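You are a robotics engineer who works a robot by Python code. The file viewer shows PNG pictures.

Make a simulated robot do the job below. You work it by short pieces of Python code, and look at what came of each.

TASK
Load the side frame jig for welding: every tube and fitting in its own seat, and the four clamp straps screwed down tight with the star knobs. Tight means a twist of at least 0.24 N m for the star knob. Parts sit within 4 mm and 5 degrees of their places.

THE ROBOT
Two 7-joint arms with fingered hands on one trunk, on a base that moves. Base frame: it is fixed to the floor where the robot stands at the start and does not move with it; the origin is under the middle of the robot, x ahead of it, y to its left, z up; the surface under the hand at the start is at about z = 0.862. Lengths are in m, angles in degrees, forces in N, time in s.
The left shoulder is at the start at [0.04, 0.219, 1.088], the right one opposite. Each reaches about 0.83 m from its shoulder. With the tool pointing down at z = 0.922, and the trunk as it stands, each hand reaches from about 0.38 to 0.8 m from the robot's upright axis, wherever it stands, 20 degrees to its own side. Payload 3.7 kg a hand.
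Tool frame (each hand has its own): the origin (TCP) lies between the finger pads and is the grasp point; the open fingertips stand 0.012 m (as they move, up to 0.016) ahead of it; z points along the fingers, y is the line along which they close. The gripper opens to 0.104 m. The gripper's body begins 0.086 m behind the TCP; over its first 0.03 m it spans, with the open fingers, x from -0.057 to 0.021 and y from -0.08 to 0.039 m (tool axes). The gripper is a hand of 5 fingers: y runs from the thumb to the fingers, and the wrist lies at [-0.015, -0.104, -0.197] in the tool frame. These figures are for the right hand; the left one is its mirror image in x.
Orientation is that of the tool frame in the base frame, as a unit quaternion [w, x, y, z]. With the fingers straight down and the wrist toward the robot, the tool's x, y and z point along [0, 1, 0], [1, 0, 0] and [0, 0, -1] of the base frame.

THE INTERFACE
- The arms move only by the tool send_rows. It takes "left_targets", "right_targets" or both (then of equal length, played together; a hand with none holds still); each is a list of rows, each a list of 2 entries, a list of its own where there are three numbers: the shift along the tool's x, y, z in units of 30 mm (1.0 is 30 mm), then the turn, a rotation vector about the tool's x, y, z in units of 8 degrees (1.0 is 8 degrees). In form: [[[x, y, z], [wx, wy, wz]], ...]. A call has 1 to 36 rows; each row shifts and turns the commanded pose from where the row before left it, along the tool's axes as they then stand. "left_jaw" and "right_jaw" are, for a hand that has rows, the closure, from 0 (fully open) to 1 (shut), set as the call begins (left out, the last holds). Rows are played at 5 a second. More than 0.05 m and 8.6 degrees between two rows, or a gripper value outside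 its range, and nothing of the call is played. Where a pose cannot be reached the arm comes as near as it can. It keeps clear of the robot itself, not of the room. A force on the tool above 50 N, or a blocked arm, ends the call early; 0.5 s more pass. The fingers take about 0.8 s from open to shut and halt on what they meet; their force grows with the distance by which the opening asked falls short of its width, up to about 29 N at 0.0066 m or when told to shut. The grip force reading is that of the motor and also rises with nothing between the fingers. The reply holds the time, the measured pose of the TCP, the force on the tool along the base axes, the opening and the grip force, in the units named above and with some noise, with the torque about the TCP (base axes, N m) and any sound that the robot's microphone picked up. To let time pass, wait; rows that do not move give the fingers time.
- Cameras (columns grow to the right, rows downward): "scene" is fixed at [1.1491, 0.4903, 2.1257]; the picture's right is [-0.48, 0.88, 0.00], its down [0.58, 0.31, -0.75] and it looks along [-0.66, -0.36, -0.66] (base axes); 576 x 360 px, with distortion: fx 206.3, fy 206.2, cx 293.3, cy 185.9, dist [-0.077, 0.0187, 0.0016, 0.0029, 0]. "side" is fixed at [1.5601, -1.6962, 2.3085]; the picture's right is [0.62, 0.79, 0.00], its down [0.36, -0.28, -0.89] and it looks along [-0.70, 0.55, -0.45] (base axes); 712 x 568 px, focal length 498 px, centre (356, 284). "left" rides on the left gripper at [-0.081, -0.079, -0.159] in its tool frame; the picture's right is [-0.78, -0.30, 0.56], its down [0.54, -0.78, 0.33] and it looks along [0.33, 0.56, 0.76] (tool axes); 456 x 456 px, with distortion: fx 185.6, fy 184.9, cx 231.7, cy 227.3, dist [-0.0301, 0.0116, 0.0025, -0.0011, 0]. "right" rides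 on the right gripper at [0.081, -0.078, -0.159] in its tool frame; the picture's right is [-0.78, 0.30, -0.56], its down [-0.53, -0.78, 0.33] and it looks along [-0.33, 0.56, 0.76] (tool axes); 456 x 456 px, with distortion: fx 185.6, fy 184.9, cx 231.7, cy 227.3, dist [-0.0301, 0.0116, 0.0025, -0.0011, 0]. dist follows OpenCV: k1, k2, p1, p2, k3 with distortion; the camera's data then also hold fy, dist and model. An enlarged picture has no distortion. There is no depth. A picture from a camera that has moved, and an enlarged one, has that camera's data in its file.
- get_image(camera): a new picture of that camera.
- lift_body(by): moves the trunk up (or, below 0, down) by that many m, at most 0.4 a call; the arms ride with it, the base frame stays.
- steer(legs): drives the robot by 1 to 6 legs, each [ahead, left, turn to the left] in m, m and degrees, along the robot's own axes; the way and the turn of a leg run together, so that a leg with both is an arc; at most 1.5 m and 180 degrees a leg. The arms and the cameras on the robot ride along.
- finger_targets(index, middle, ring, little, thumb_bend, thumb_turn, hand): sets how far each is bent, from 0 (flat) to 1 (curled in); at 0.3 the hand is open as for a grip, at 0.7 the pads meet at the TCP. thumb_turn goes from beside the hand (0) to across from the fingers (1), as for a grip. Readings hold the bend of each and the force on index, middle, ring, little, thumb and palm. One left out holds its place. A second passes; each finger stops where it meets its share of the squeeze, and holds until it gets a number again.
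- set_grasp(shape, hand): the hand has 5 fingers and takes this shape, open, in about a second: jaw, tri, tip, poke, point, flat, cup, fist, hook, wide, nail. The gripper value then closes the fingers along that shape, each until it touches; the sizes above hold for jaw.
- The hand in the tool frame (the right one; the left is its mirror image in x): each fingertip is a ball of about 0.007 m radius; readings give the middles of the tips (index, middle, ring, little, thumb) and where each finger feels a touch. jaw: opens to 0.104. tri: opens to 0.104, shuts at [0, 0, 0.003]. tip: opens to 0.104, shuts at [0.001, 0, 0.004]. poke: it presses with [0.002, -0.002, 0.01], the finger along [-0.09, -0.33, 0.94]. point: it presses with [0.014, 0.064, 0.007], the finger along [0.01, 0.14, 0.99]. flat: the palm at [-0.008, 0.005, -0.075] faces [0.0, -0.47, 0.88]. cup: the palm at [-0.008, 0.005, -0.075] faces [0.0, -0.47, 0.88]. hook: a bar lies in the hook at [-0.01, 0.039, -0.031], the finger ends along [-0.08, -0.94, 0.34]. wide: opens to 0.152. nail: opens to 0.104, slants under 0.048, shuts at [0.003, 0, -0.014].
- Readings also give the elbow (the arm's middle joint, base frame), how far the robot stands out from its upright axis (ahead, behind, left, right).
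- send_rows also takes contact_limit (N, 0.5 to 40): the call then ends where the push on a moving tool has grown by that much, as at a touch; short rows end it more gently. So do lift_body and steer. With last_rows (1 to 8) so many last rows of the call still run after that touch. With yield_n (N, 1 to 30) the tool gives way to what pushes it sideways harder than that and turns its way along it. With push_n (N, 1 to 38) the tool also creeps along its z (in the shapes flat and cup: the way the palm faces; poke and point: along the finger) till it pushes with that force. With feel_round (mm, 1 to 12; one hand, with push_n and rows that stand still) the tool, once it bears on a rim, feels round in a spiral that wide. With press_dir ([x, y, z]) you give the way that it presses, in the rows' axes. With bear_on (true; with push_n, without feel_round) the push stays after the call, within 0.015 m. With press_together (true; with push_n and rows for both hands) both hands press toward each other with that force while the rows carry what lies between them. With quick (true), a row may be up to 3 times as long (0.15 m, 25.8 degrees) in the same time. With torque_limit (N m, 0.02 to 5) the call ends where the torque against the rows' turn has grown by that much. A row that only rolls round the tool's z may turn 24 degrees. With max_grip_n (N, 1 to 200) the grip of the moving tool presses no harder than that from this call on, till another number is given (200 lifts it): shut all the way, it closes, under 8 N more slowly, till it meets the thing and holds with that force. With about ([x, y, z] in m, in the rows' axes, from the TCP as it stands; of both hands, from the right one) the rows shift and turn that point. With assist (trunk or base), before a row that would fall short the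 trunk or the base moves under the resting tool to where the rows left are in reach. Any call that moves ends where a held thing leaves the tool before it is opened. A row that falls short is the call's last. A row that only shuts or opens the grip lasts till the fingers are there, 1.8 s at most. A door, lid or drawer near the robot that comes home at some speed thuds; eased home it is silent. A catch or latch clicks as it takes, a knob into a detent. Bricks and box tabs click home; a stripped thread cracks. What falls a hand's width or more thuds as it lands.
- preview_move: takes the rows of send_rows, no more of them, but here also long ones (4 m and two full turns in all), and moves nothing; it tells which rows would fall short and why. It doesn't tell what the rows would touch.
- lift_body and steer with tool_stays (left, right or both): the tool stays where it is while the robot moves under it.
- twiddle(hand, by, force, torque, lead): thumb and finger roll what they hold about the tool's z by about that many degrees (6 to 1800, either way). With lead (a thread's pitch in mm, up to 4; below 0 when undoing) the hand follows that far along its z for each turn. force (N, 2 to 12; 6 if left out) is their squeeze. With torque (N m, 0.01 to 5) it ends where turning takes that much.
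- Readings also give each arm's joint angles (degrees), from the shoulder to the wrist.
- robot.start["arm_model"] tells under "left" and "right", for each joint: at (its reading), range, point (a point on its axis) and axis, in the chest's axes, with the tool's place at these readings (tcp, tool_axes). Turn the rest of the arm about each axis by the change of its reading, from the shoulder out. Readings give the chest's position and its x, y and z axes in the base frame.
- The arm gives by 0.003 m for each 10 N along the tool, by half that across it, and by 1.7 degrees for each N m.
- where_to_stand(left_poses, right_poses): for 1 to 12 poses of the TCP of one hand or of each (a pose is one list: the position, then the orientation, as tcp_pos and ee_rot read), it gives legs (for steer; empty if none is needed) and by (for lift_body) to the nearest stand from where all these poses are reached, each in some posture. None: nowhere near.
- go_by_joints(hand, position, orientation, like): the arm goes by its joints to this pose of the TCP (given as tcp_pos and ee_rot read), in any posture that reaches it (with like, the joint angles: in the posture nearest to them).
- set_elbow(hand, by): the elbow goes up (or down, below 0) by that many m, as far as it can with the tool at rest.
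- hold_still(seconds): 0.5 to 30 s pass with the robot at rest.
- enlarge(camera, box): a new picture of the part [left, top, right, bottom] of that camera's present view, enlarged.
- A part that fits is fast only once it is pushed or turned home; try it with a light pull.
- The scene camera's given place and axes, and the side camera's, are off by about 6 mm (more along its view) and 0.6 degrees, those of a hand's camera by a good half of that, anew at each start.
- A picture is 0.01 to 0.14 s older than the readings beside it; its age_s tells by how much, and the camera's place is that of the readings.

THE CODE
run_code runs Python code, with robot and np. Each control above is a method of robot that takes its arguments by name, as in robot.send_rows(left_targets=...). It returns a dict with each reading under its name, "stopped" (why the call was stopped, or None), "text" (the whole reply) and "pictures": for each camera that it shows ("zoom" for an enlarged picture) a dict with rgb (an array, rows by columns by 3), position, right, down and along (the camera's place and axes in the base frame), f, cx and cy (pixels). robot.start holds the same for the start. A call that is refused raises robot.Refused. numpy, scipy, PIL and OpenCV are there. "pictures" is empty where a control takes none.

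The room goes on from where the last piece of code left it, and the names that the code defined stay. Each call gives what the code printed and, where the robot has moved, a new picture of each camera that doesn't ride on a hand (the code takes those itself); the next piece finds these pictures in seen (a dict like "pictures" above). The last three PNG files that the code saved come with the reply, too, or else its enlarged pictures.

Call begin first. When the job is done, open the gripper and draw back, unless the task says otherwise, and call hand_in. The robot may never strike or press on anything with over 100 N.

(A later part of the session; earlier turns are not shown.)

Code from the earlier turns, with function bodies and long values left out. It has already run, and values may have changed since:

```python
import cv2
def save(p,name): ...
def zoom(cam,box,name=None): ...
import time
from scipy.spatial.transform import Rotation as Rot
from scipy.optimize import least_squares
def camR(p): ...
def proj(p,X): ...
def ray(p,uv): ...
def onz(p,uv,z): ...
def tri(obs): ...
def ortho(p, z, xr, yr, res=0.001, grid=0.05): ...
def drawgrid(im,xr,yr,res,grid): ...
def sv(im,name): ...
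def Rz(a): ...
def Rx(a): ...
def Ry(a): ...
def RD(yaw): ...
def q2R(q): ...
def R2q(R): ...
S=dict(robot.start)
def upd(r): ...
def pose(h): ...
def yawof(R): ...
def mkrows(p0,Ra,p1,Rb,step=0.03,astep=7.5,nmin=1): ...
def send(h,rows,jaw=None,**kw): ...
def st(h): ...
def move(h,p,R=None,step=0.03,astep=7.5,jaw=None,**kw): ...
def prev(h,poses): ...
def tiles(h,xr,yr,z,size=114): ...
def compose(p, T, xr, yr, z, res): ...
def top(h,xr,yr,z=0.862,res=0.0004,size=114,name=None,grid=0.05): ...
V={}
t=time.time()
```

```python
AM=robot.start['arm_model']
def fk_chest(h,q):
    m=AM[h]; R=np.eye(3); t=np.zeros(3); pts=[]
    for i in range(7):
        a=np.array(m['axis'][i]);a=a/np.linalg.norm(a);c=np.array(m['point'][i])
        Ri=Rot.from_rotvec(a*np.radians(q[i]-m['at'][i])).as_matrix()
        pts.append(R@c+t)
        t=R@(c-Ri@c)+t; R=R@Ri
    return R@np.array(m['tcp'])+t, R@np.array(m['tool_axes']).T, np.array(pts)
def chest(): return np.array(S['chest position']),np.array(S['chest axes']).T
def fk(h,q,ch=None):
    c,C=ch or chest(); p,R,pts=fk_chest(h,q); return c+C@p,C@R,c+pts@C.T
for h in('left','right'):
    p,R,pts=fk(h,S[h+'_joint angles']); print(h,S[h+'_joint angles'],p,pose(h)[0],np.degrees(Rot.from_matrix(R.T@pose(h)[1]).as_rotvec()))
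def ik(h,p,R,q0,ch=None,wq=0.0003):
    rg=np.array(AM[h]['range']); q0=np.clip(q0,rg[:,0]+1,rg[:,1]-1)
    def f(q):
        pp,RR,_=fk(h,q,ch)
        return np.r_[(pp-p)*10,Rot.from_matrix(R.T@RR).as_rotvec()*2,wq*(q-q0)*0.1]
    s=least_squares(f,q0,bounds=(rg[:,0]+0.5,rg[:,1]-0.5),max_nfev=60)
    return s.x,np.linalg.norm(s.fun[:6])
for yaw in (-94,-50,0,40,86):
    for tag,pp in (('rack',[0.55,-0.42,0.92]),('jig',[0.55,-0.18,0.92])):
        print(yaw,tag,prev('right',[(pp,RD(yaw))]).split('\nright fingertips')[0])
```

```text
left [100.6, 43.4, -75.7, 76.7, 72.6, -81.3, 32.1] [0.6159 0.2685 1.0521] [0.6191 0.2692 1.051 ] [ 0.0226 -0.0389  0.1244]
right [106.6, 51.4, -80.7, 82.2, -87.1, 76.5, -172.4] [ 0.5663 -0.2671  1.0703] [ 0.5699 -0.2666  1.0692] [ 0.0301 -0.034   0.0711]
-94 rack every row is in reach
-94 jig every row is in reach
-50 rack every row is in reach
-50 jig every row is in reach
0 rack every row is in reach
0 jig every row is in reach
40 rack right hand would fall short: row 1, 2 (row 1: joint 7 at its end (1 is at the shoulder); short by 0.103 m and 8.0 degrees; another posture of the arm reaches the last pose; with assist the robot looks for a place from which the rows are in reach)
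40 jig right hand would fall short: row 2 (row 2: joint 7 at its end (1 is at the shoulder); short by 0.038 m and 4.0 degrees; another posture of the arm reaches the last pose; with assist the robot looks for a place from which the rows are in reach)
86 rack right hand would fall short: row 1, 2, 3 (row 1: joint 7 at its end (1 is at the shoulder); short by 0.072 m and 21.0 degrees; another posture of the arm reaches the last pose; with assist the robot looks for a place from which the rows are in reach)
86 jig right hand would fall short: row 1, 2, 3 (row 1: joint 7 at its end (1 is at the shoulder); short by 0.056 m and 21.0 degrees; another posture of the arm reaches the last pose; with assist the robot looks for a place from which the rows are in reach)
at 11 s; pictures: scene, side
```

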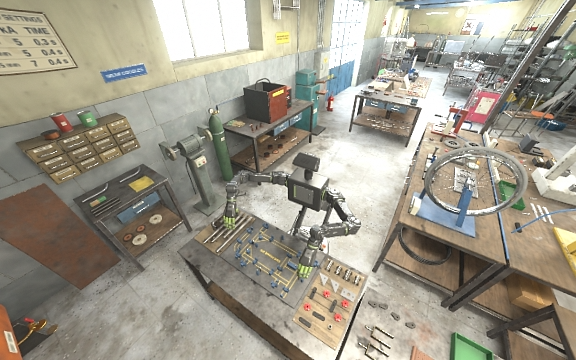

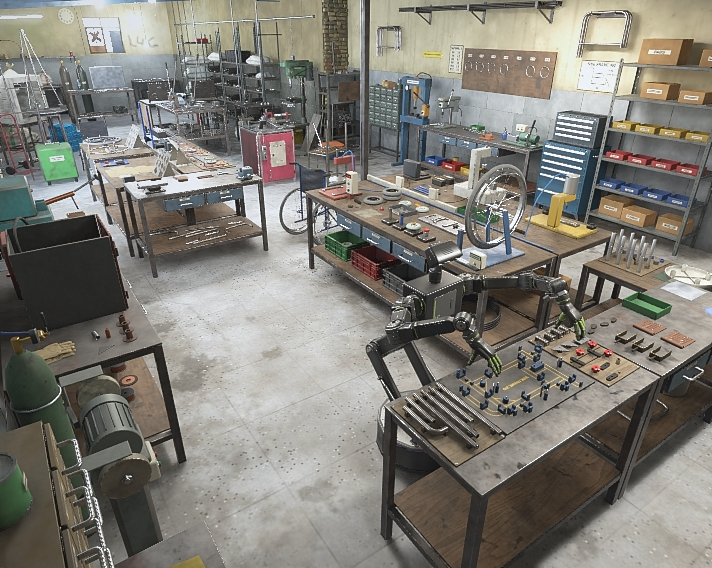

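```python
def move(h,p,R=None,step=0.03,astep=7.5,jaw=None,quiet=False,**kw):
    p0,Ra=pose(h); R=Ra if R is None else R
    rows=mkrows(p0,Ra,np.array(p,float),R,step,astep)
    for i in range(0,len(rows),36):
        r=send(h,rows[i:i+36],jaw,**kw)
        ex=extra(r)
        if ex and not quiet: print('NOTE:',ex)
        if r['stopped'] or 'short' in ex: break
    return r
def extra(r):
    keys=('clock','left_','right_','trunk travel','robot x','stands out','chest ','right joints allow','left joints allow')
    return ' | '.join(l for l in r['text'].split('\n') if not l.startswith(keys))
r=move('right',[0.55,-0.35,1.2],RD(10)); st('right'); print(S['right_joint angles'])
q=np.array(S['right_joint angles']); q2=q.copy(); q2[4]+=180;q2[5]*=-1;q2[6]+=180
print(q2,fk('right',q2)[:2])
try:
    r=upd(robot.go_by_joints(hand='right',position=[0.55,-0.35,1.2],orientation=R2q(RD(10)),like=q2.tolist())); print(r['text'])
except robot.Refused as e: print('refused',e)
```

```text
right t=13.1 p [ 0.5474 -0.3479  1.1978] yaw 10.3 z [-0.005  0.007 -1.   ] F [-0.4, 0.3, -0.2] T [0.02, 0.01, 0.01] open 0.1039 grip 0.0 ff [0.0, 0.1, 0.0, 0.0, 0.0, 0.0] stop: None
[122.2, 48.5, -80.1, 65.1, -89.3, 93.1, -171.6]
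[122.2  48.5 -80.1  65.1  90.7 -93.1   8.4] (array([ 0.5448, -0.3483,  1.1998]), array([[-0.1787,  0.9839, -0.0027],
       [ 0.9839,  0.1787,  0.0046],
       [ 0.005 , -0.0018, -1.    ]]))
clock: 19.9
left_tcp_pos: [0.6193, 0.2693, 1.0506]
left_ee_rot: [0.001, 0.709, 0.705, -0.001]
left_wrist_force: [0.0, 1.0, 0.2]
left_torque: [0.02, 0.01, 0.0]
left_opening: 0.1038
left_grip_force: 0.1
left_shape: jaw
left_bend: [0.3, 0.3, 0.3, 0.3, 0.3, 0.97]
left_finger forces: [0.1, 0.1, 0.0, 0.0, 0.1, 0.0]
left_fingertips: [[-0.0059, 0.0583, 0.0031], [0.0108, 0.0595, 0.0038], [0.0282, 0.0603, -0.0003], [0.0428, 0.0565, -0.0193], [0.0002, -0.0593, 0.0021]]
left_joint angles: [100.4, 43.5, -75.7, 76.8, 72.6, -81.1, 32.2]
left_elbow: [0.2771, 0.4241, 1.1366]
right_tcp_pos: [0.5501, -0.3499, 1.2005]
right_ee_rot: [0.0, 0.642, 0.766, -0.002]
right_wrist_force: [-1.1, 0.3, 0.3]
right_torque: [0.0, -0.01, 0.03]
right_opening: 0.1039
right_grip_force: 0.0
right_shape: jaw
right_bend: [0.3, 0.3, 0.3, 0.3, 0.3, 0.97]
right_finger forces: [0.0, 0.0, 0.0, 0.0, 0.0, 0.0]
right_fingertips: [[0.0057, 0.0587, 0.0022], [-0.0114, 0.0595, 0.0042], [-0.0279, 0.0593, -0.0003], [-0.0434, 0.0567, -0.0197], [-0.0001, -0.0591, 0.0022]]
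right_joint angles: [121.1, 47.8, -78.0, 64.1, 88.9, -94.0, 7.8]
right_elbow: [0.2322, -0.4409, 1.2091]
trunk travel left (down, up): [-0.325, 0.146]
robot x, y, heading: [-0.0007, 0.0011, 0.2]
stands out: [0.695, 0.387, 0.495, 0.509]
chest position: [0.0019, 0.0006, 1.0859]
chest axes: [[1.0, 0.0, -0.0023], [0.0, 1.0, 0.0003], [0.0023, -0.0003, 1.0]]
at 20 s; pictures: scene, side
```

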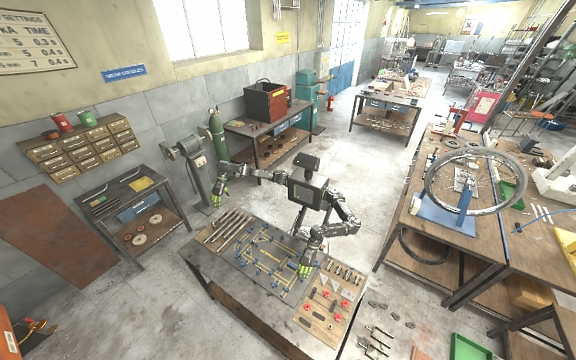

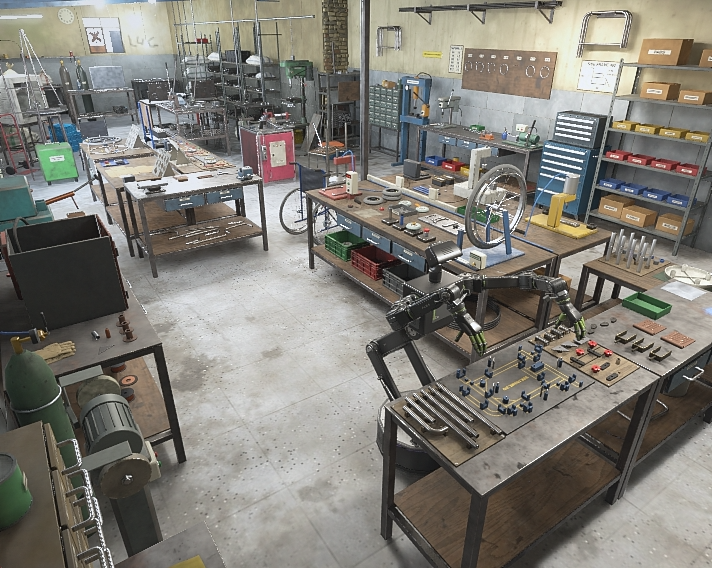

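```python
CAM={'left':np.array([-0.081,-0.079,-0.159]),'right':np.array([0.081,-0.078,-0.159])}
def campose(h,cxy,z,yaw):
    R=RD(yaw); o=R@CAM[h]; return np.array([cxy[0]-o[0],cxy[1]-o[1],z]),R
for nm,c,z,yaw in (('l2',(0.52,0.06),1.02,-45),('l3',(0.58,0.05),1.06,-90),('l4',(0.50,0.03),1.0,0),('l5',(0.56,0.10),1.03,35)):
    p,R=campose('left',c,z,yaw)
    t=prev('left',[(p,R)]).split('\n')[0]; print(nm,p,t)
    if 'every row' not in t: continue
    move('left',p,R); upd(robot.hold_still(seconds=0.5)); st('left')
    V[nm]=top('left',(0.38,0.80),(-0.22,0.32),res=0.0004,size=152,name=nm+'.png')
```

```text
l2 [0.6331 0.0614 1.02  ] every row is in reach
left t=22.5 p [0.6344 0.0618 1.0203] yaw -44.6 z [-0.004  0.    -1.   ] F [0.4, 0.0, 0.1] T [0.01, 0.02, 0.0] open 0.1038 grip 0.1 ff [0.1, 0.0, 0.0, 0.1, 0.0, 0.0] stop: None
l3 [ 0.661 -0.029  1.06 ] left hand would fall short: row 2 (row 2: the arm is stretched; short by 0.048 m and 21.0 degrees; no clear posture reaches the last pose from here; it does with the base 0.1 m ahead and 0.0 to the left and the trunk moved by 0.15; with assist the robot looks for a place from which the rows are in reach)
l4 [0.579 0.111 1.   ] every row is in reach
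left t=24.5 p [0.5788 0.109  1.0009] yaw -0.3 z [ 0.01  -0.001 -1.   ] F [-0.1, -0.2, -0.9] T [0.01, -0.02, -0.02] open 0.1038 grip 0.0 ff [0.0, 0.1, 0.1, 0.0, 0.0, 0.1] stop: None
l5 [0.5783 0.2117 1.03  ] every row is in reach
left t=26.5 p [0.5774 0.2137 1.0283] yaw 35.2 z [-0.011  0.001 -1.   ] F [-0.7, -0.8, 0.3] T [0.01, 0.0, -0.01] open 0.1038 grip 0.1 ff [0.0, 0.0, 0.1, 0.1, 0.0, 0.1] stop: None
at 26 s; pictures: scene, side, l2.png, l4.png, l5.png
```

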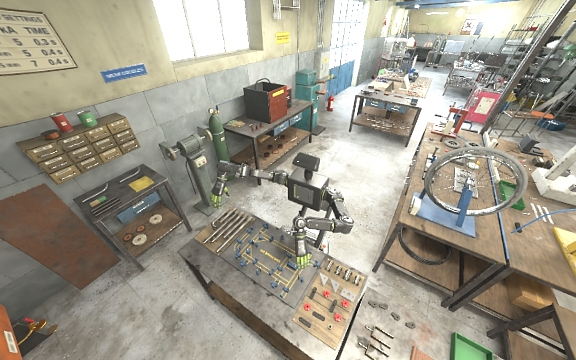

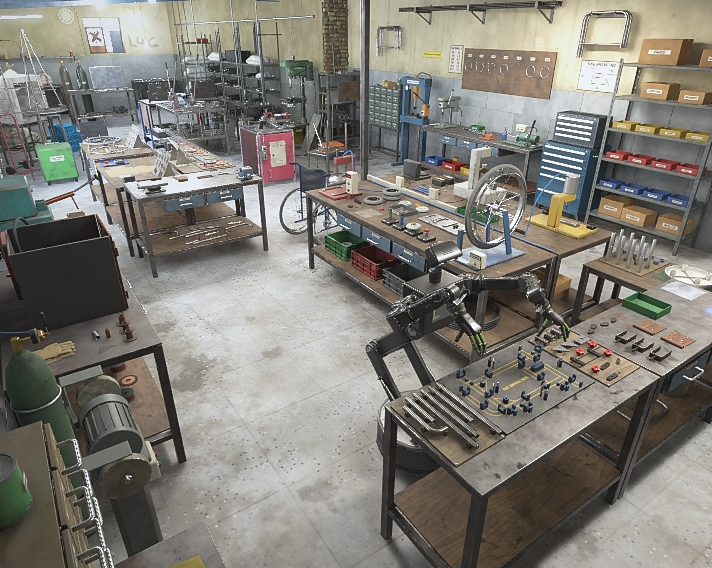

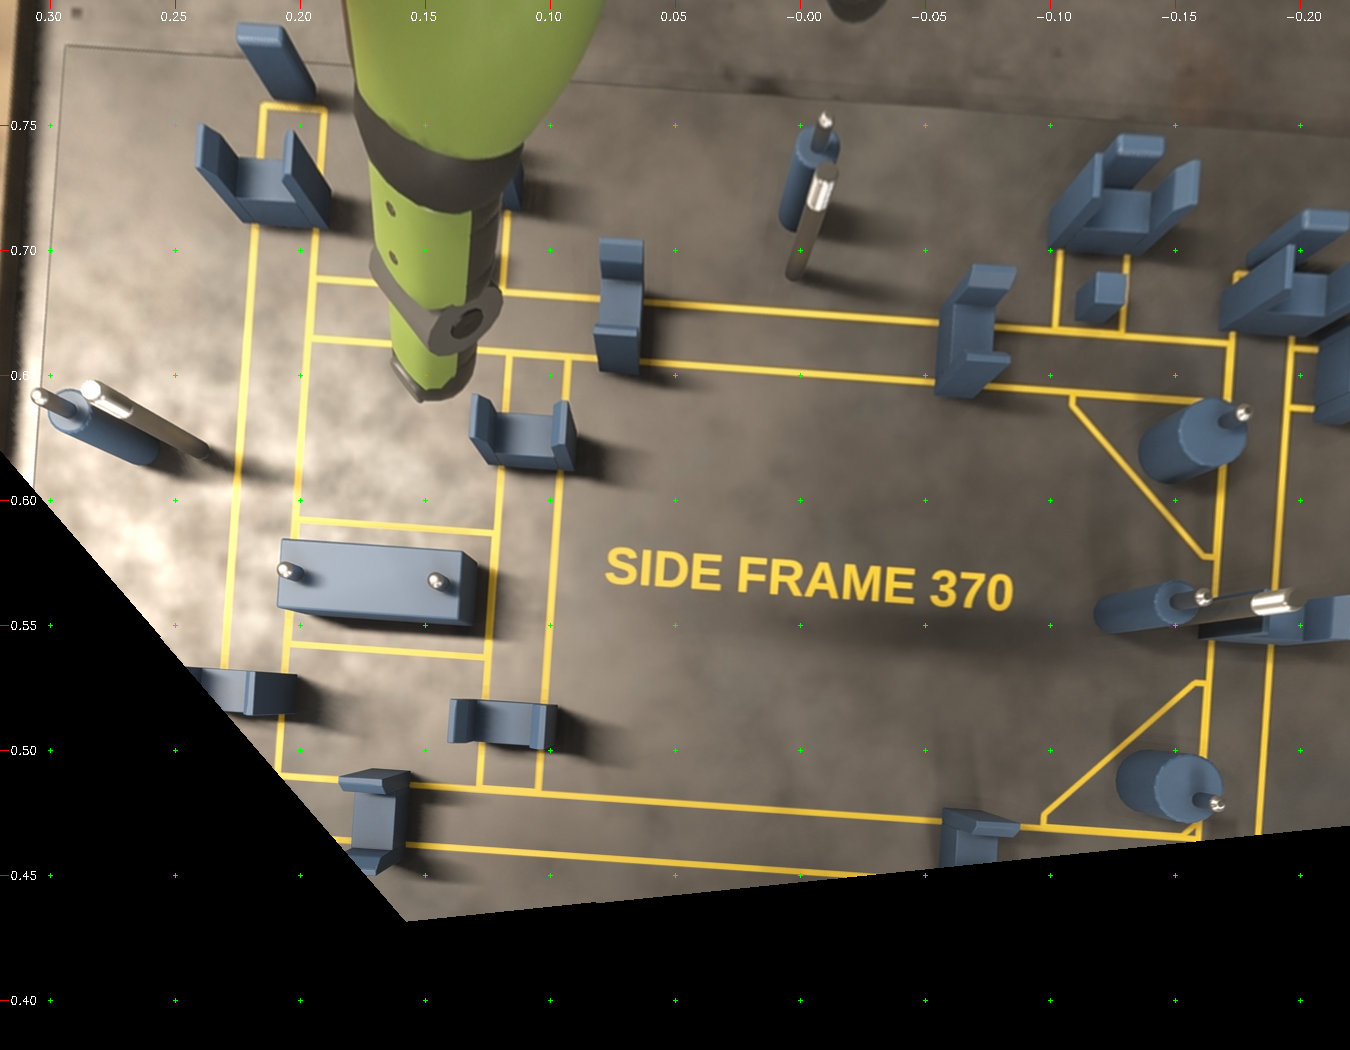

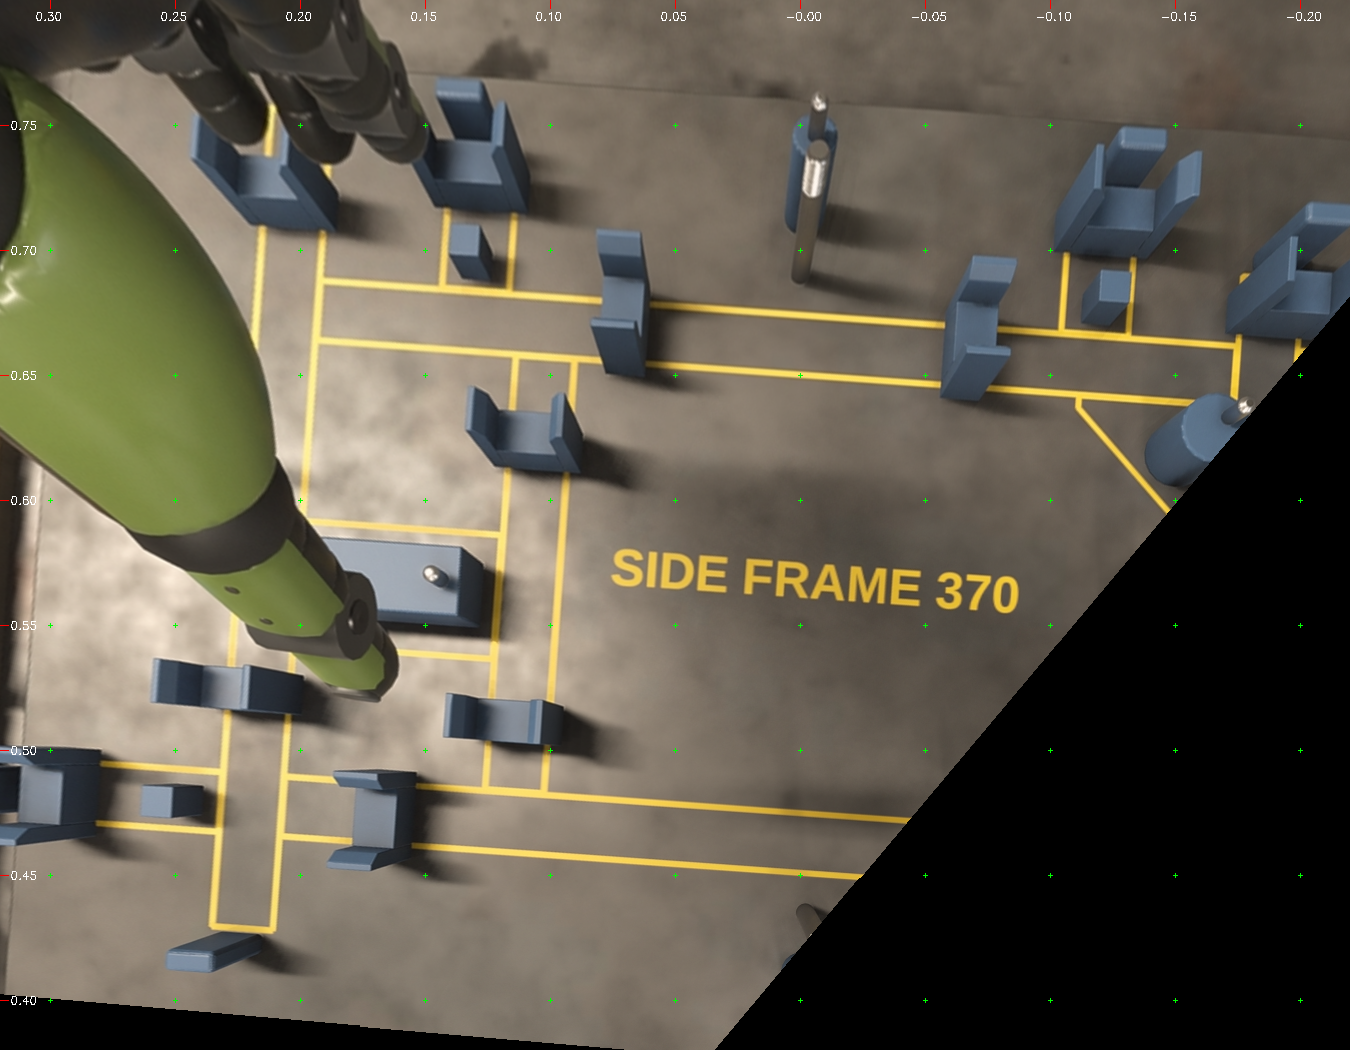

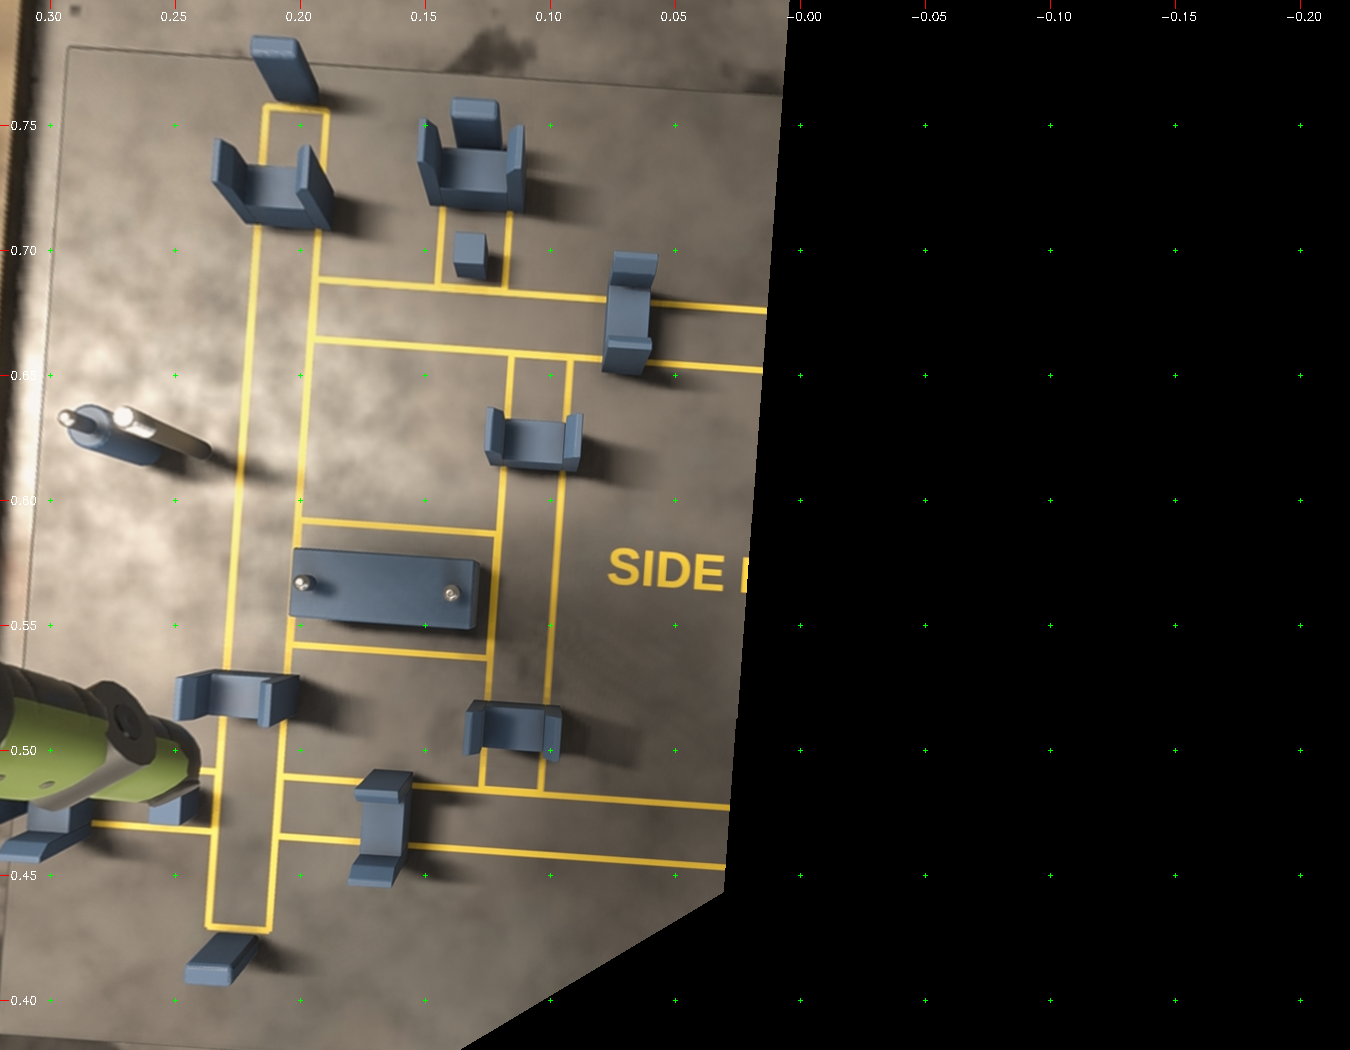

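```python
P=[]
for i in range(8):
    r=upd(robot.hold_still(seconds=0.5)); p=robot.get_image(camera='left')['pictures']['left']
    pp,R=pose('left'); Rc=camR(p)
    print(pp,S['left_ee_rot'],np.array(p['position']),np.array(p['along']),R.T@(p['position']-pp), S['left_joint angles'])
print(type(S['left_tcp_pos'][0]), r.keys())
```

```text
[0.578  0.2141 1.0278] [-0.005, 0.46, 0.888, -0.002] [0.5628 0.1025 1.1882] [ 0.2538  0.5944 -0.7631] [-0.0813 -0.0781 -0.1603] [102.4, 35.0, -81.9, 87.5, 62.2, -102.4, 80.5]
[0.578  0.2141 1.0277] [-0.005, 0.46, 0.888, -0.002] [0.5628 0.1024 1.1881] [ 0.2538  0.5943 -0.7631] [-0.0813 -0.0782 -0.1603] [102.4, 35.0, -81.9, 87.5, 62.2, -102.4, 80.5]
[0.578  0.2142 1.0277] [-0.005, 0.46, 0.888, -0.002] [0.5628 0.1025 1.1882] [ 0.2538  0.5943 -0.7631] [-0.0813 -0.0782 -0.1604] [102.4, 35.0, -81.9, 87.5, 62.2, -102.4, 80.5]
[0.578  0.2142 1.0278] [-0.005, 0.46, 0.888, -0.002] [0.5628 0.1025 1.1882] [ 0.2538  0.5943 -0.7631] [-0.0813 -0.0782 -0.1603] [102.4, 35.0, -81.9, 87.5, 62.2, -102.4, 80.5]
[0.578  0.2142 1.0277] [-0.005, 0.46, 0.888, -0.002] [0.5628 0.1025 1.1881] [ 0.2538  0.5943 -0.7631] [-0.0813 -0.0782 -0.1603] [102.4, 35.0, -81.9, 87.5, 62.2, -102.4, 80.5]
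[0.578  0.2142 1.0278] [-0.005, 0.46, 0.888, -0.002] [0.5628 0.1025 1.1882] [ 0.2538  0.5943 -0.7631] [-0.0813 -0.0782 -0.1603] [102.4, 35.0, -81.9, 87.5, 62.2, -102.4, 80.5]
[0.578  0.2142 1.0278] [-0.005, 0.46, 0.888, -0.002] [0.5628 0.1025 1.1882] [ 0.2538  0.5943 -0.7631] [-0.0813 -0.0782 -0.1603] [102.4, 35.0, -81.9, 87.5, 62.2, -102.4, 80.5]
[0.578  0.2142 1.0277] [-0.005, 0.46, 0.888, -0.002] [0.5628 0.1025 1.1881] [ 0.2537  0.5944 -0.7631] [-0.0813 -0.0782 -0.1603] [102.4, 35.0, -81.9, 87.5, 62.2, -102.4, 80.5]
<class 'float'> dict_keys(['stopped', 'text', 'clock', 'left_tcp_pos', 'left_ee_rot', 'left_wrist_force', 'left_mean force', 'left_torque', 'left_opening', 'left_grip_force', 'left_shape', 'left_bend', 'left_finger forces', 'left_fingertips', 'left_joint angles', 'left_elbow', 'right_tcp_pos', 'right_ee_rot', 'right_wrist_force', 'right_mean force', 'right_torque', 'right_opening', 'right_grip_force', 'right_shape', 'right_bend', 'right_finger forces', 'right_fingertips', 'right_joint angles', 'right_elbow', 'trunk travel left (down, up)', 'robot x, y, heading', 'stands out', 'chest position', 'chest axes', 'pictures'])
at 31 s; pictures: scene, side
```

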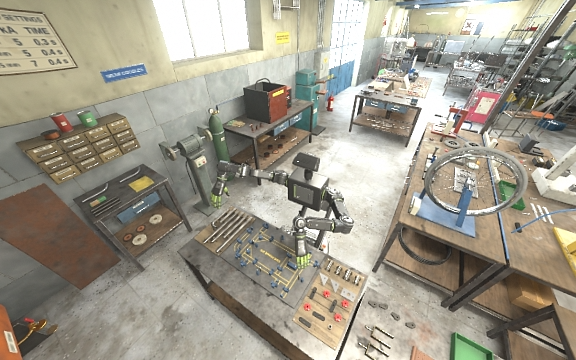

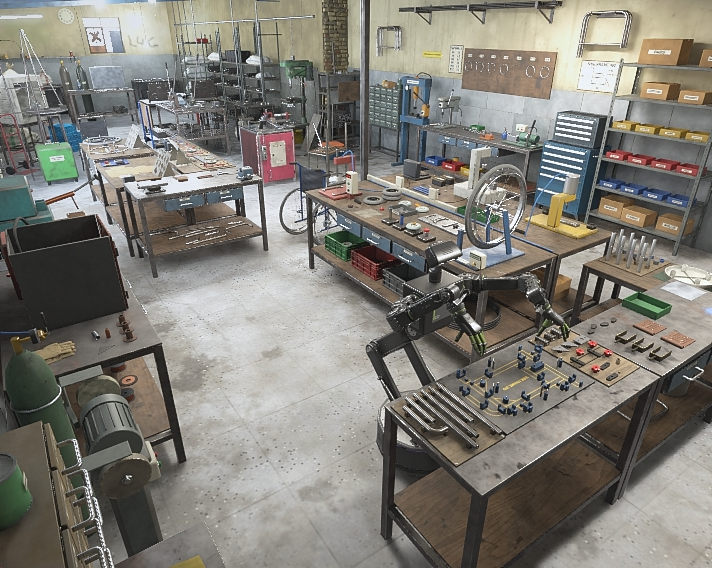

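```python
def settle(): return upd(robot.hold_still(seconds=0.5))
p,R=campose('left',(0.50,0.42),1.02,-10); move('left',p,R); settle(); st('left')
V['f2']=top('left',(0.38,0.88),(0.25,0.62),res=0.0004,size=152,name='f2.png')
for nm,c,z,yaw in (('r2',(0.52,-0.06),1.02,45),('r3',(0.55,-0.05),1.03,86),('r4',(0.46,-0.10),1.0,0),('r5',(0.58,-0.12),1.03,-35)):
    p,R=campose('right',c,z,yaw)
    t=prev('right',[(p,R)]).split('\n')[0]; print(nm,p,t)
    if 'every row' not in t: continue
    move('right',p,R); settle(); st('right')
    V[nm]=top('right',(0.34,0.78),(-0.32,0.24),res=0.0004,size=152,name=nm+'.png')
```

```text
left t=34.4 p [0.5919 0.4828 1.0223] yaw -9.8 z [ 0.004 -0.005 -1.   ] F [0.6, -0.5, 0.1] T [-0.02, -0.01, 0.02] open 0.1038 grip 0.0 ff [0.0, 0.1, 0.1, 0.1, 0.1, 0.0] stop: None
r2 [ 0.6324 -0.0621  1.02  ] every row is in reach
right t=38.5 p [ 0.6335 -0.0639  1.0207] yaw 45.0 z [ 0.003  0.003 -1.   ] F [-0.2, -0.4, 0.7] T [0.02, 0.0, 0.0] open 0.1039 grip 0.1 ff [0.0, 0.1, 0.0, 0.1, 0.0, 0.0] stop: None
r3 [0.6362 0.0222 1.03  ] right hand would fall short: row 2 (row 2: the arm is stretched; short by 0.02 m and 10.0 degrees; no clear posture reaches the last pose from here; it does with the base 0.1 m ahead and 0.0 to the left; it does with the tool turned by [20.0, -23.0, 0.0] degrees about the base axes; with assist the robot looks for a place from which the rows are in reach)
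r4 [ 0.538 -0.181  1.   ] every row is in reach
right t=40.7 p [ 0.538  -0.1799  0.9993] yaw -0.2 z [ 0.  0. -1.] F [-0.2, -1.0, 0.3] T [0.01, 0.04, -0.01] open 0.1039 grip 0.1 ff [0.1, 0.0, 0.0, 0.0, 0.1, 0.0] stop: None
r5 [ 0.5974 -0.2311  1.03  ] every row is in reach
right t=42.6 p [ 0.595  -0.232   1.0315] yaw -35.0 z [-0.     0.004 -1.   ] F [0.3, 0.3, -0.5] T [-0.01, 0.0, -0.03] open 0.1039 grip 0.1 ff [0.1, 0.0, 0.0, 0.0, 0.0, 0.0] stop: None
at 43 s; pictures: scene, side, r2.png, r4.png, r5.png
```

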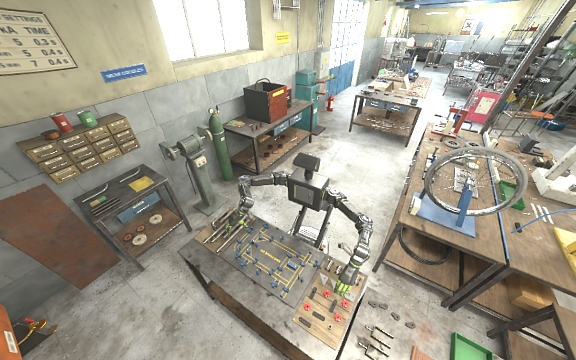

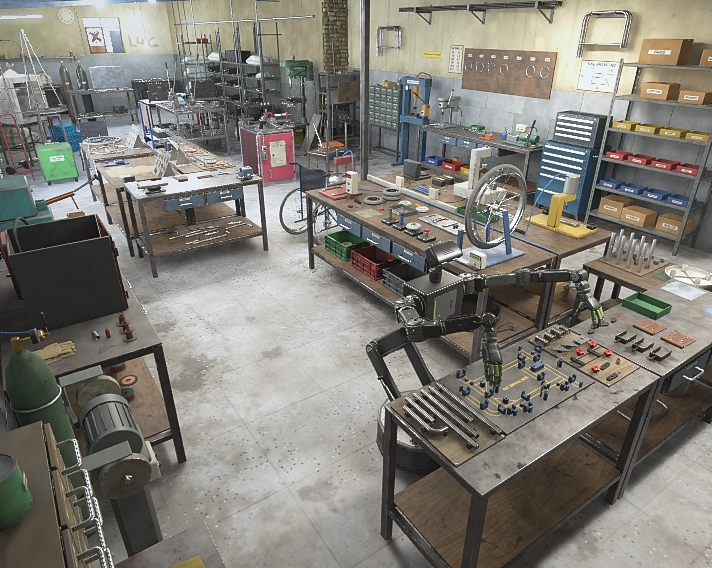

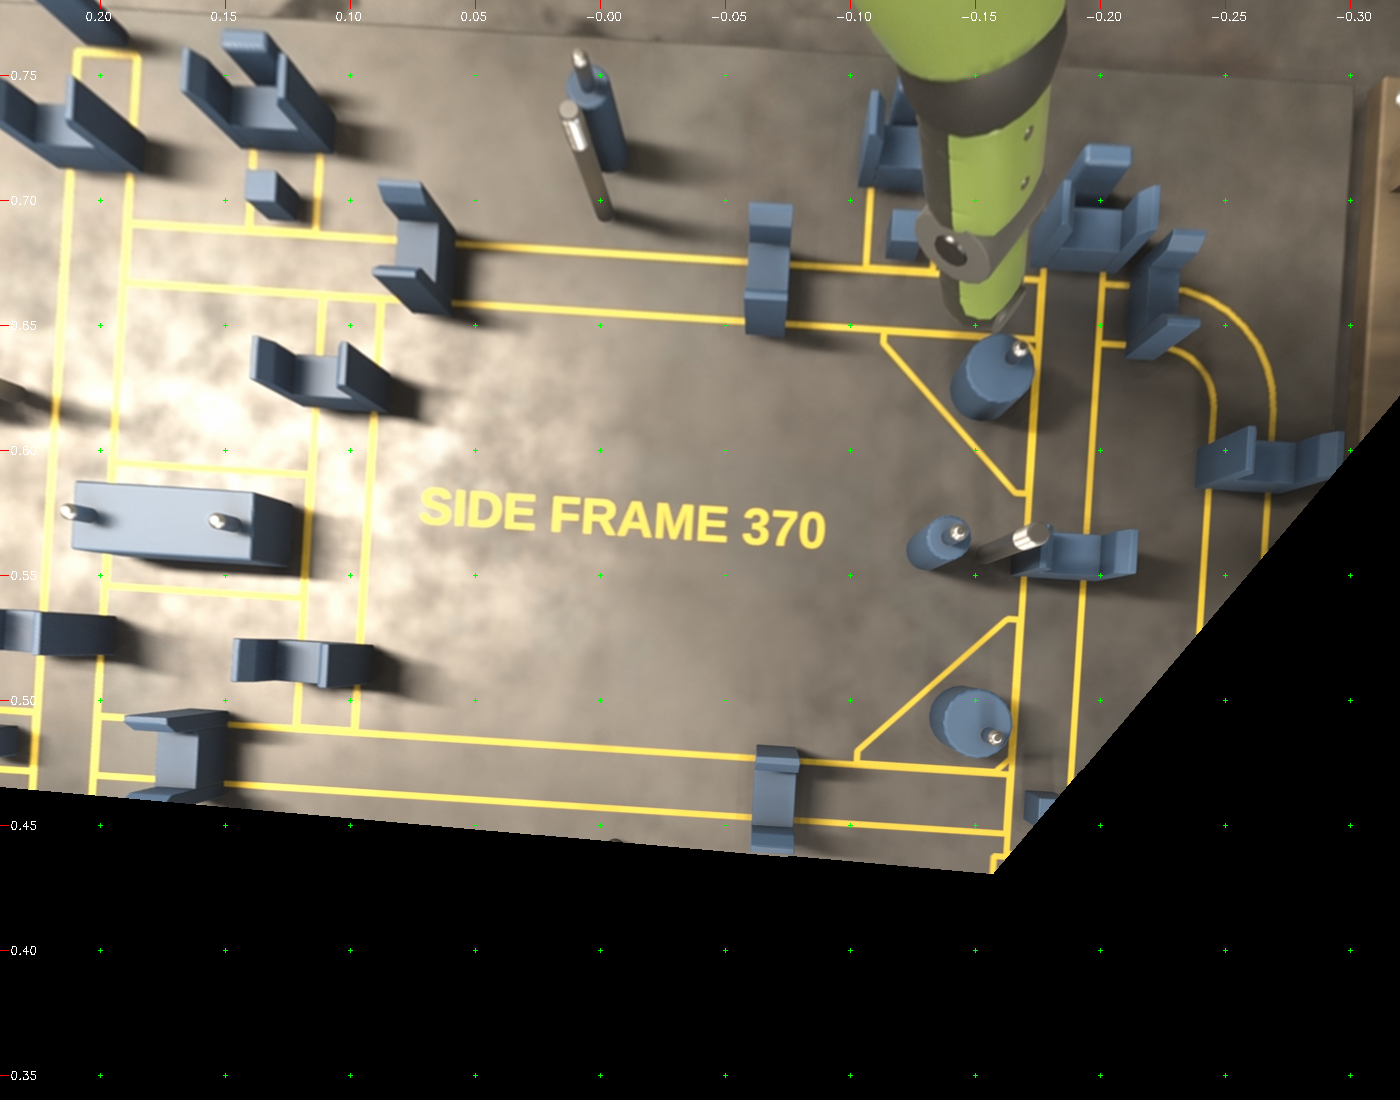

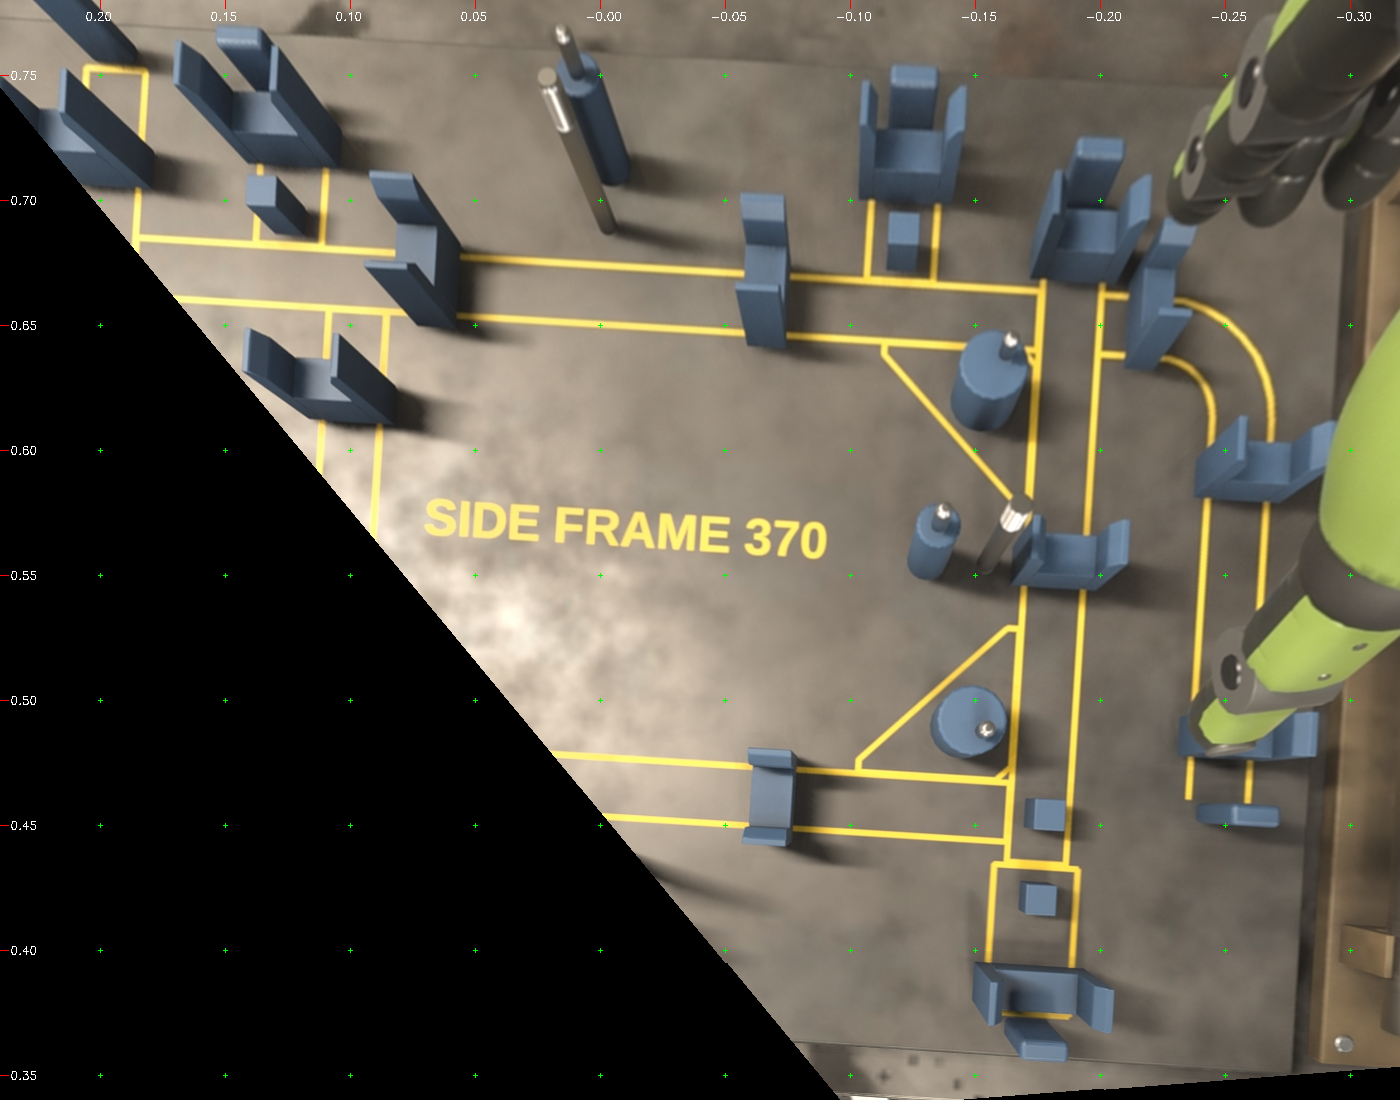

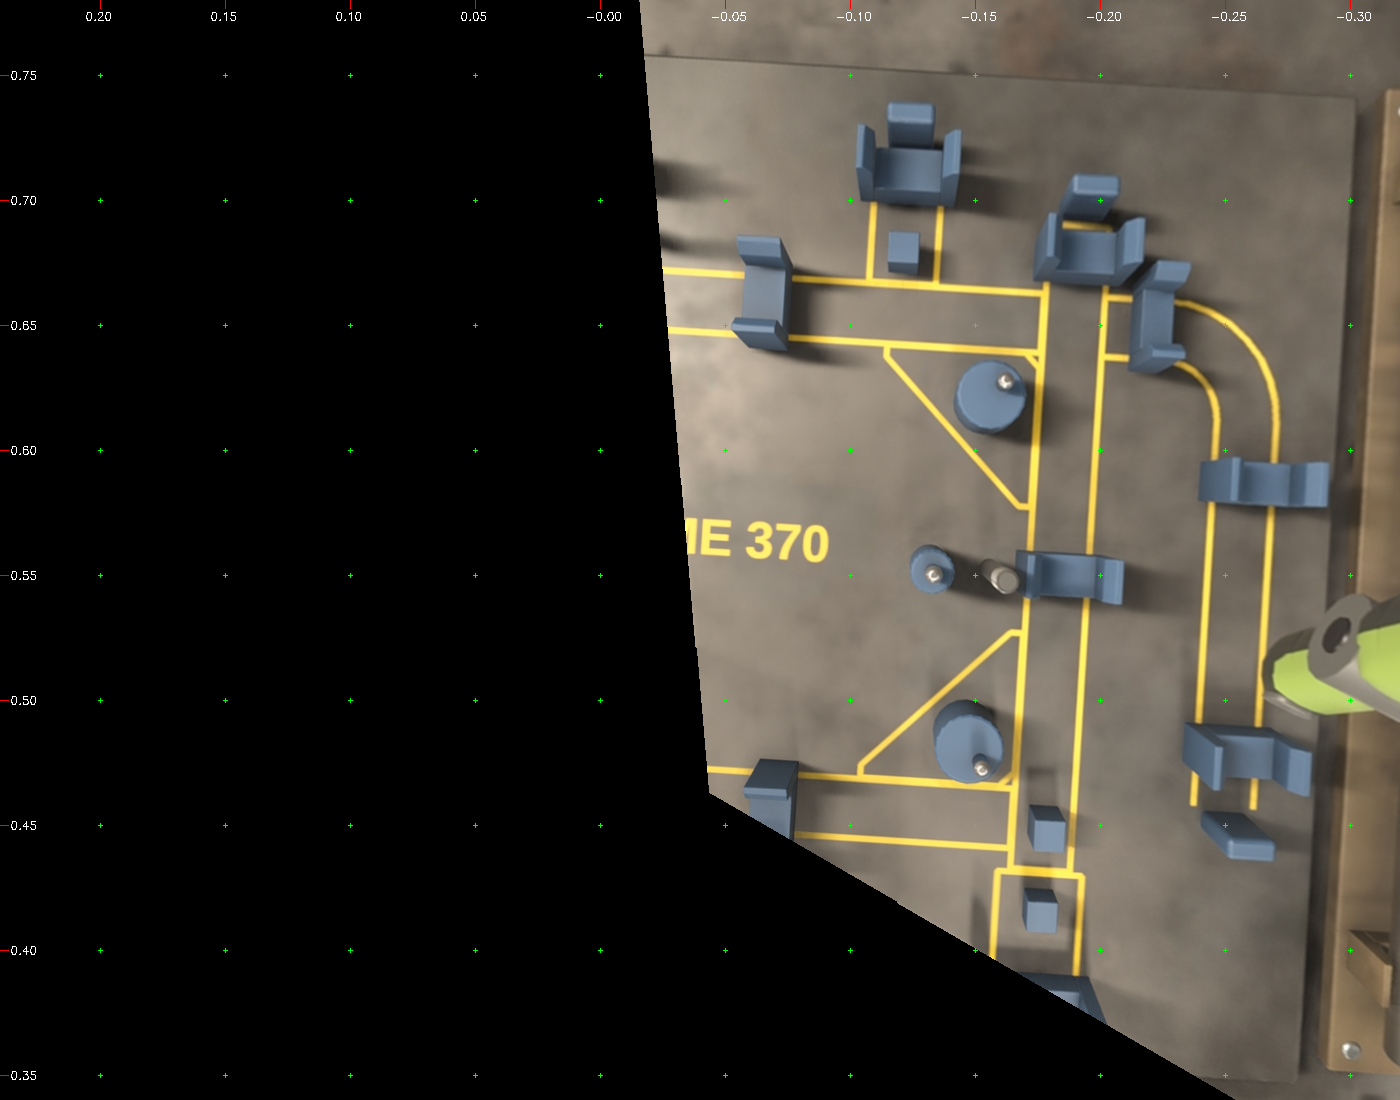

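```python
def yel(v):
    im=v['rgb'].astype(np.float32); r,g,b=im[...,0],im[...,1],im[...,2]
    y=np.clip(((np.minimum(r,g)-b)/(np.maximum(r,g)+10)-0.2)/0.2,0,1)*(r>g-5)*(r>120)
    bad=((b>r+5)|(g>r+5)|(im.sum(-1)<20)).astype(np.uint8)
    return cv2.GaussianBlur(y.astype(np.float32),(0,0),1.2),cv2.dilate(bad,np.ones((5,5)))
def w2p(v,xy): return np.array([(v['yr'][1]-xy[1])/v['res'],(v['xr'][1]-xy[0])/v['res']])
def p2w(v,uv): return np.array([v['xr'][1]-uv[1]*v['res'],v['yr'][1]-uv[0]*v['res']])
def subpix(c):
    _,m,_,(i,j)=cv2.minMaxLoc(c)
    if i in(0,c.shape[1]-1) or j in (0,c.shape[0]-1): return None,0,0
    dx=0.5*(c[j,i-1]-c[j,i+1])/(c[j,i-1]-2*c[j,i]+c[j,i+1]); dy=0.5*(c[j-1,i]-c[j+1,i])/(c[j-1,i]-2*c[j,i]+c[j+1,i])
    return np.array([i+dx,j+dy]),m,1
def matches(a,b,H=20,Sx=24):
    ya,ba=yel(a);yb,bb=yel(b); out=[]
    pts=cv2.goodFeaturesToTrack(ya,200,0.1,18,blockSize=11)
    if pts is None: return out
    for u,v_ in pts[:,0].astype(int):
        if min(u,v_)<H or u+H>=ya.shape[1] or v_+H>=ya.shape[0] or ba[v_-H:v_+H+1,u-H:u+H+1].any(): continue
        ub,vb=np.round(w2p(b,p2w(a,(u,v_)))).astype(int); K=H+Sx
        if min(ub,vb)<K or ub+K>=yb.shape[1] or vb+K>=yb.shape[0]: continue
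        c=cv2.matchTemplate(yb[vb-K:vb+K+1,ub-K:ub+K+1],ya[v_-H:v_+H+1,u-H:u+H+1],cv2.TM_CCOEFF_NORMED)
        s,m,_=subpix(c)
        if s is None or m<0.9: continue
        q=np.array([ub,vb])+s-Sx; qi=np.round(q).astype(int)
        if bb[qi[1]-H:qi[1]+H+1,qi[0]-H:qi[0]+H+1].any(): continue
        out.append((np.array([u,v_],float),q))
    return out
V['t1b']=compose(*V['t1']['raw'],(0.34,0.78),(-0.32,0.0),0.862,0.0004); V['t1b']['hand']='right'
names=['j1','j2','l2','l4','l5','r2','r4','r5','t1b']
def allmatch(names):
    M=[]
    for i,a in enumerate(names):
        for b in names[i+1:]:
            m=matches(V[a],V[b])
            if m:
                da=np.array([ray(V[a],x[0]) for x in m])@V[a]['Rcam'].T; db=np.array([ray(V[b],x[1]) for x in m])@V[b]['Rcam'].T
                M.append((a,b,da,db))
    return M
M=allmatch(names); print([(a,b,len(da)) for a,b,da,db in M])
def corr(v,c):
    # c: translation (cam axes, mm), rotvec (cam axes, deg)
    return v['position']+v['Rcam'].T@c[:3]*1e-3, v['Rcam'].T@Rot.from_rotvec(np.radians(c[3:6])).as_matrix()
def hit(v,c,d,z):
    o,Rw=corr(v,c); D=d@Rw.T; return (o+D*((z-o[2])/D[:,2])[:,None])[:,:2]
def resid(x,show=False):
    C={'left':x[:6],'right':x[6:12]}; z=0.862+x[12]*1e-3; out=[]
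    for a,b,da,db in M:
        e=(hit(V[a],C[V[a]['hand']],da,z)-hit(V[b],C[V[b]['hand']],db,z))*1e3
        if show: print(a,b,len(e),e.mean(0).round(2),e.std(0).round(2))
        out.append(e.ravel()/np.sqrt(len(e))*3)
    return np.r_[np.concatenate(out),x[[0,1,2,6,7,8]]/3*0.5,x[[3,4,5,9,10,11]]/0.3*0.5,x[12]/2*0.5]
s=least_squares(resid,np.zeros(13),loss='soft_l1'); print(s.x); _=resid(s.x,True)
```

```text
[('j1', 'j2', 5), ('j1', 'l2', 36), ('j1', 'l4', 34), ('j1', 'l5', 12), ('j1', 'r2', 37), ('j1', 'r4', 37), ('j1', 'r5', 14), ('j1', 't1b', 11), ('j2', 'l2', 10), ('j2', 'l4', 11), ('j2', 'l5', 12), ('j2', 'r2', 10), ('j2', 'r4', 3), ('l2', 'l4', 41), ('l2', 'l5', 18), ('l2', 'r2', 44), ('l2', 'r4', 36), ('l2', 'r5', 13), ('l2', 't1b', 11), ('l4', 'l5', 19), ('l4', 'r2', 41), ('l4', 'r4', 32), ('l4', 'r5', 10), ('l4', 't1b', 7), ('l5', 'r2', 17), ('l5', 'r4', 10), ('r2', 'r4', 37), ('r2', 'r5', 12), ('r2', 't1b', 11), ('r4', 'r5', 13), ('r4', 't1b', 12), ('r5', 't1b', 10)]
[-1.3839 -0.274   0.1621 -0.0985 -0.0924 -0.5192 -1.6092 -2.3956 -3.1988 -0.0721 -0.0379  0.2474 -1.5555]
j1 j2 5 [ 1.33 -0.25] [0.08 0.37]
j1 l2 36 [ 0.53 -0.04] [0.31 0.32]
j1 l4 34 [0.65 1.1 ] [1.97 1.82]
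j1 l5 12 [ 0.69 -0.74] [0.1  0.28]
j1 r2 37 [0.73 0.61] [0.16 0.15]
j1 r4 37 [ 0.9  -0.05] [0.15 0.34]
j1 r5 14 [1.21 0.19] [0.13 0.08]
j1 t1b 11 [ 0.92 -0.19] [0.1 0.1]
j2 l2 10 [-0.47 -0.08] [0.08 0.18]
j2 l4 11 [-0.29  0.89] [0.18 0.22]
j2 l5 12 [-0.74 -0.57] [0.13 0.09]
j2 r2 10 [-0.03 -1.67] [3.71 5.27]
j2 r4 3 [-0.47  0.48] [0.1 0.1]
l2 l4 41 [0.38 0.9 ] [0.11 0.08]
l2 l5 18 [-0.17 -0.39] [0.12 0.13]
l2 r2 44 [ 1.77 -0.64] [4.39 3.68]
l2 r4 36 [ 0.4 -0. ] [0.33 0.51]
l2 r5 13 [ 0.98 -0.01] [0.2  0.29]
l2 t1b 11 [ 0.72 -0.46] [0.26 0.33]
l4 l5 19 [-0.43 -1.34] [0.12 0.2 ]
l4 r2 41 [ 0.45 -0.17] [3.28 0.83]
l4 r4 32 [-0.04 -0.78] [0.26 0.42]
l4 r5 10 [ 0.4  -0.83] [0.12 0.09]
l4 t1b 7 [ 0.19 -1.24] [0.18 0.09]
l5 r2 17 [1.01 0.  ] [3.94 3.62]
l5 r4 10 [0.19 0.91] [0.11 0.21]
r2 r4 37 [-1.21 -0.58] [3.98 0.93]
r2 r5 12 [ 0.34 -0.6 ] [0.09 0.05]
r2 t1b 11 [ 0.06 -0.94] [0.06 0.1 ]
r4 r5 13 [0.28 0.58] [0.37 0.25]
r4 t1b 12 [0.1  0.24] [0.32 0.15]
r5 t1b 10 [ 0.88 -0.22] [3.47 0.61]
at 43 s; pictures: none, as the robot has not moved
```

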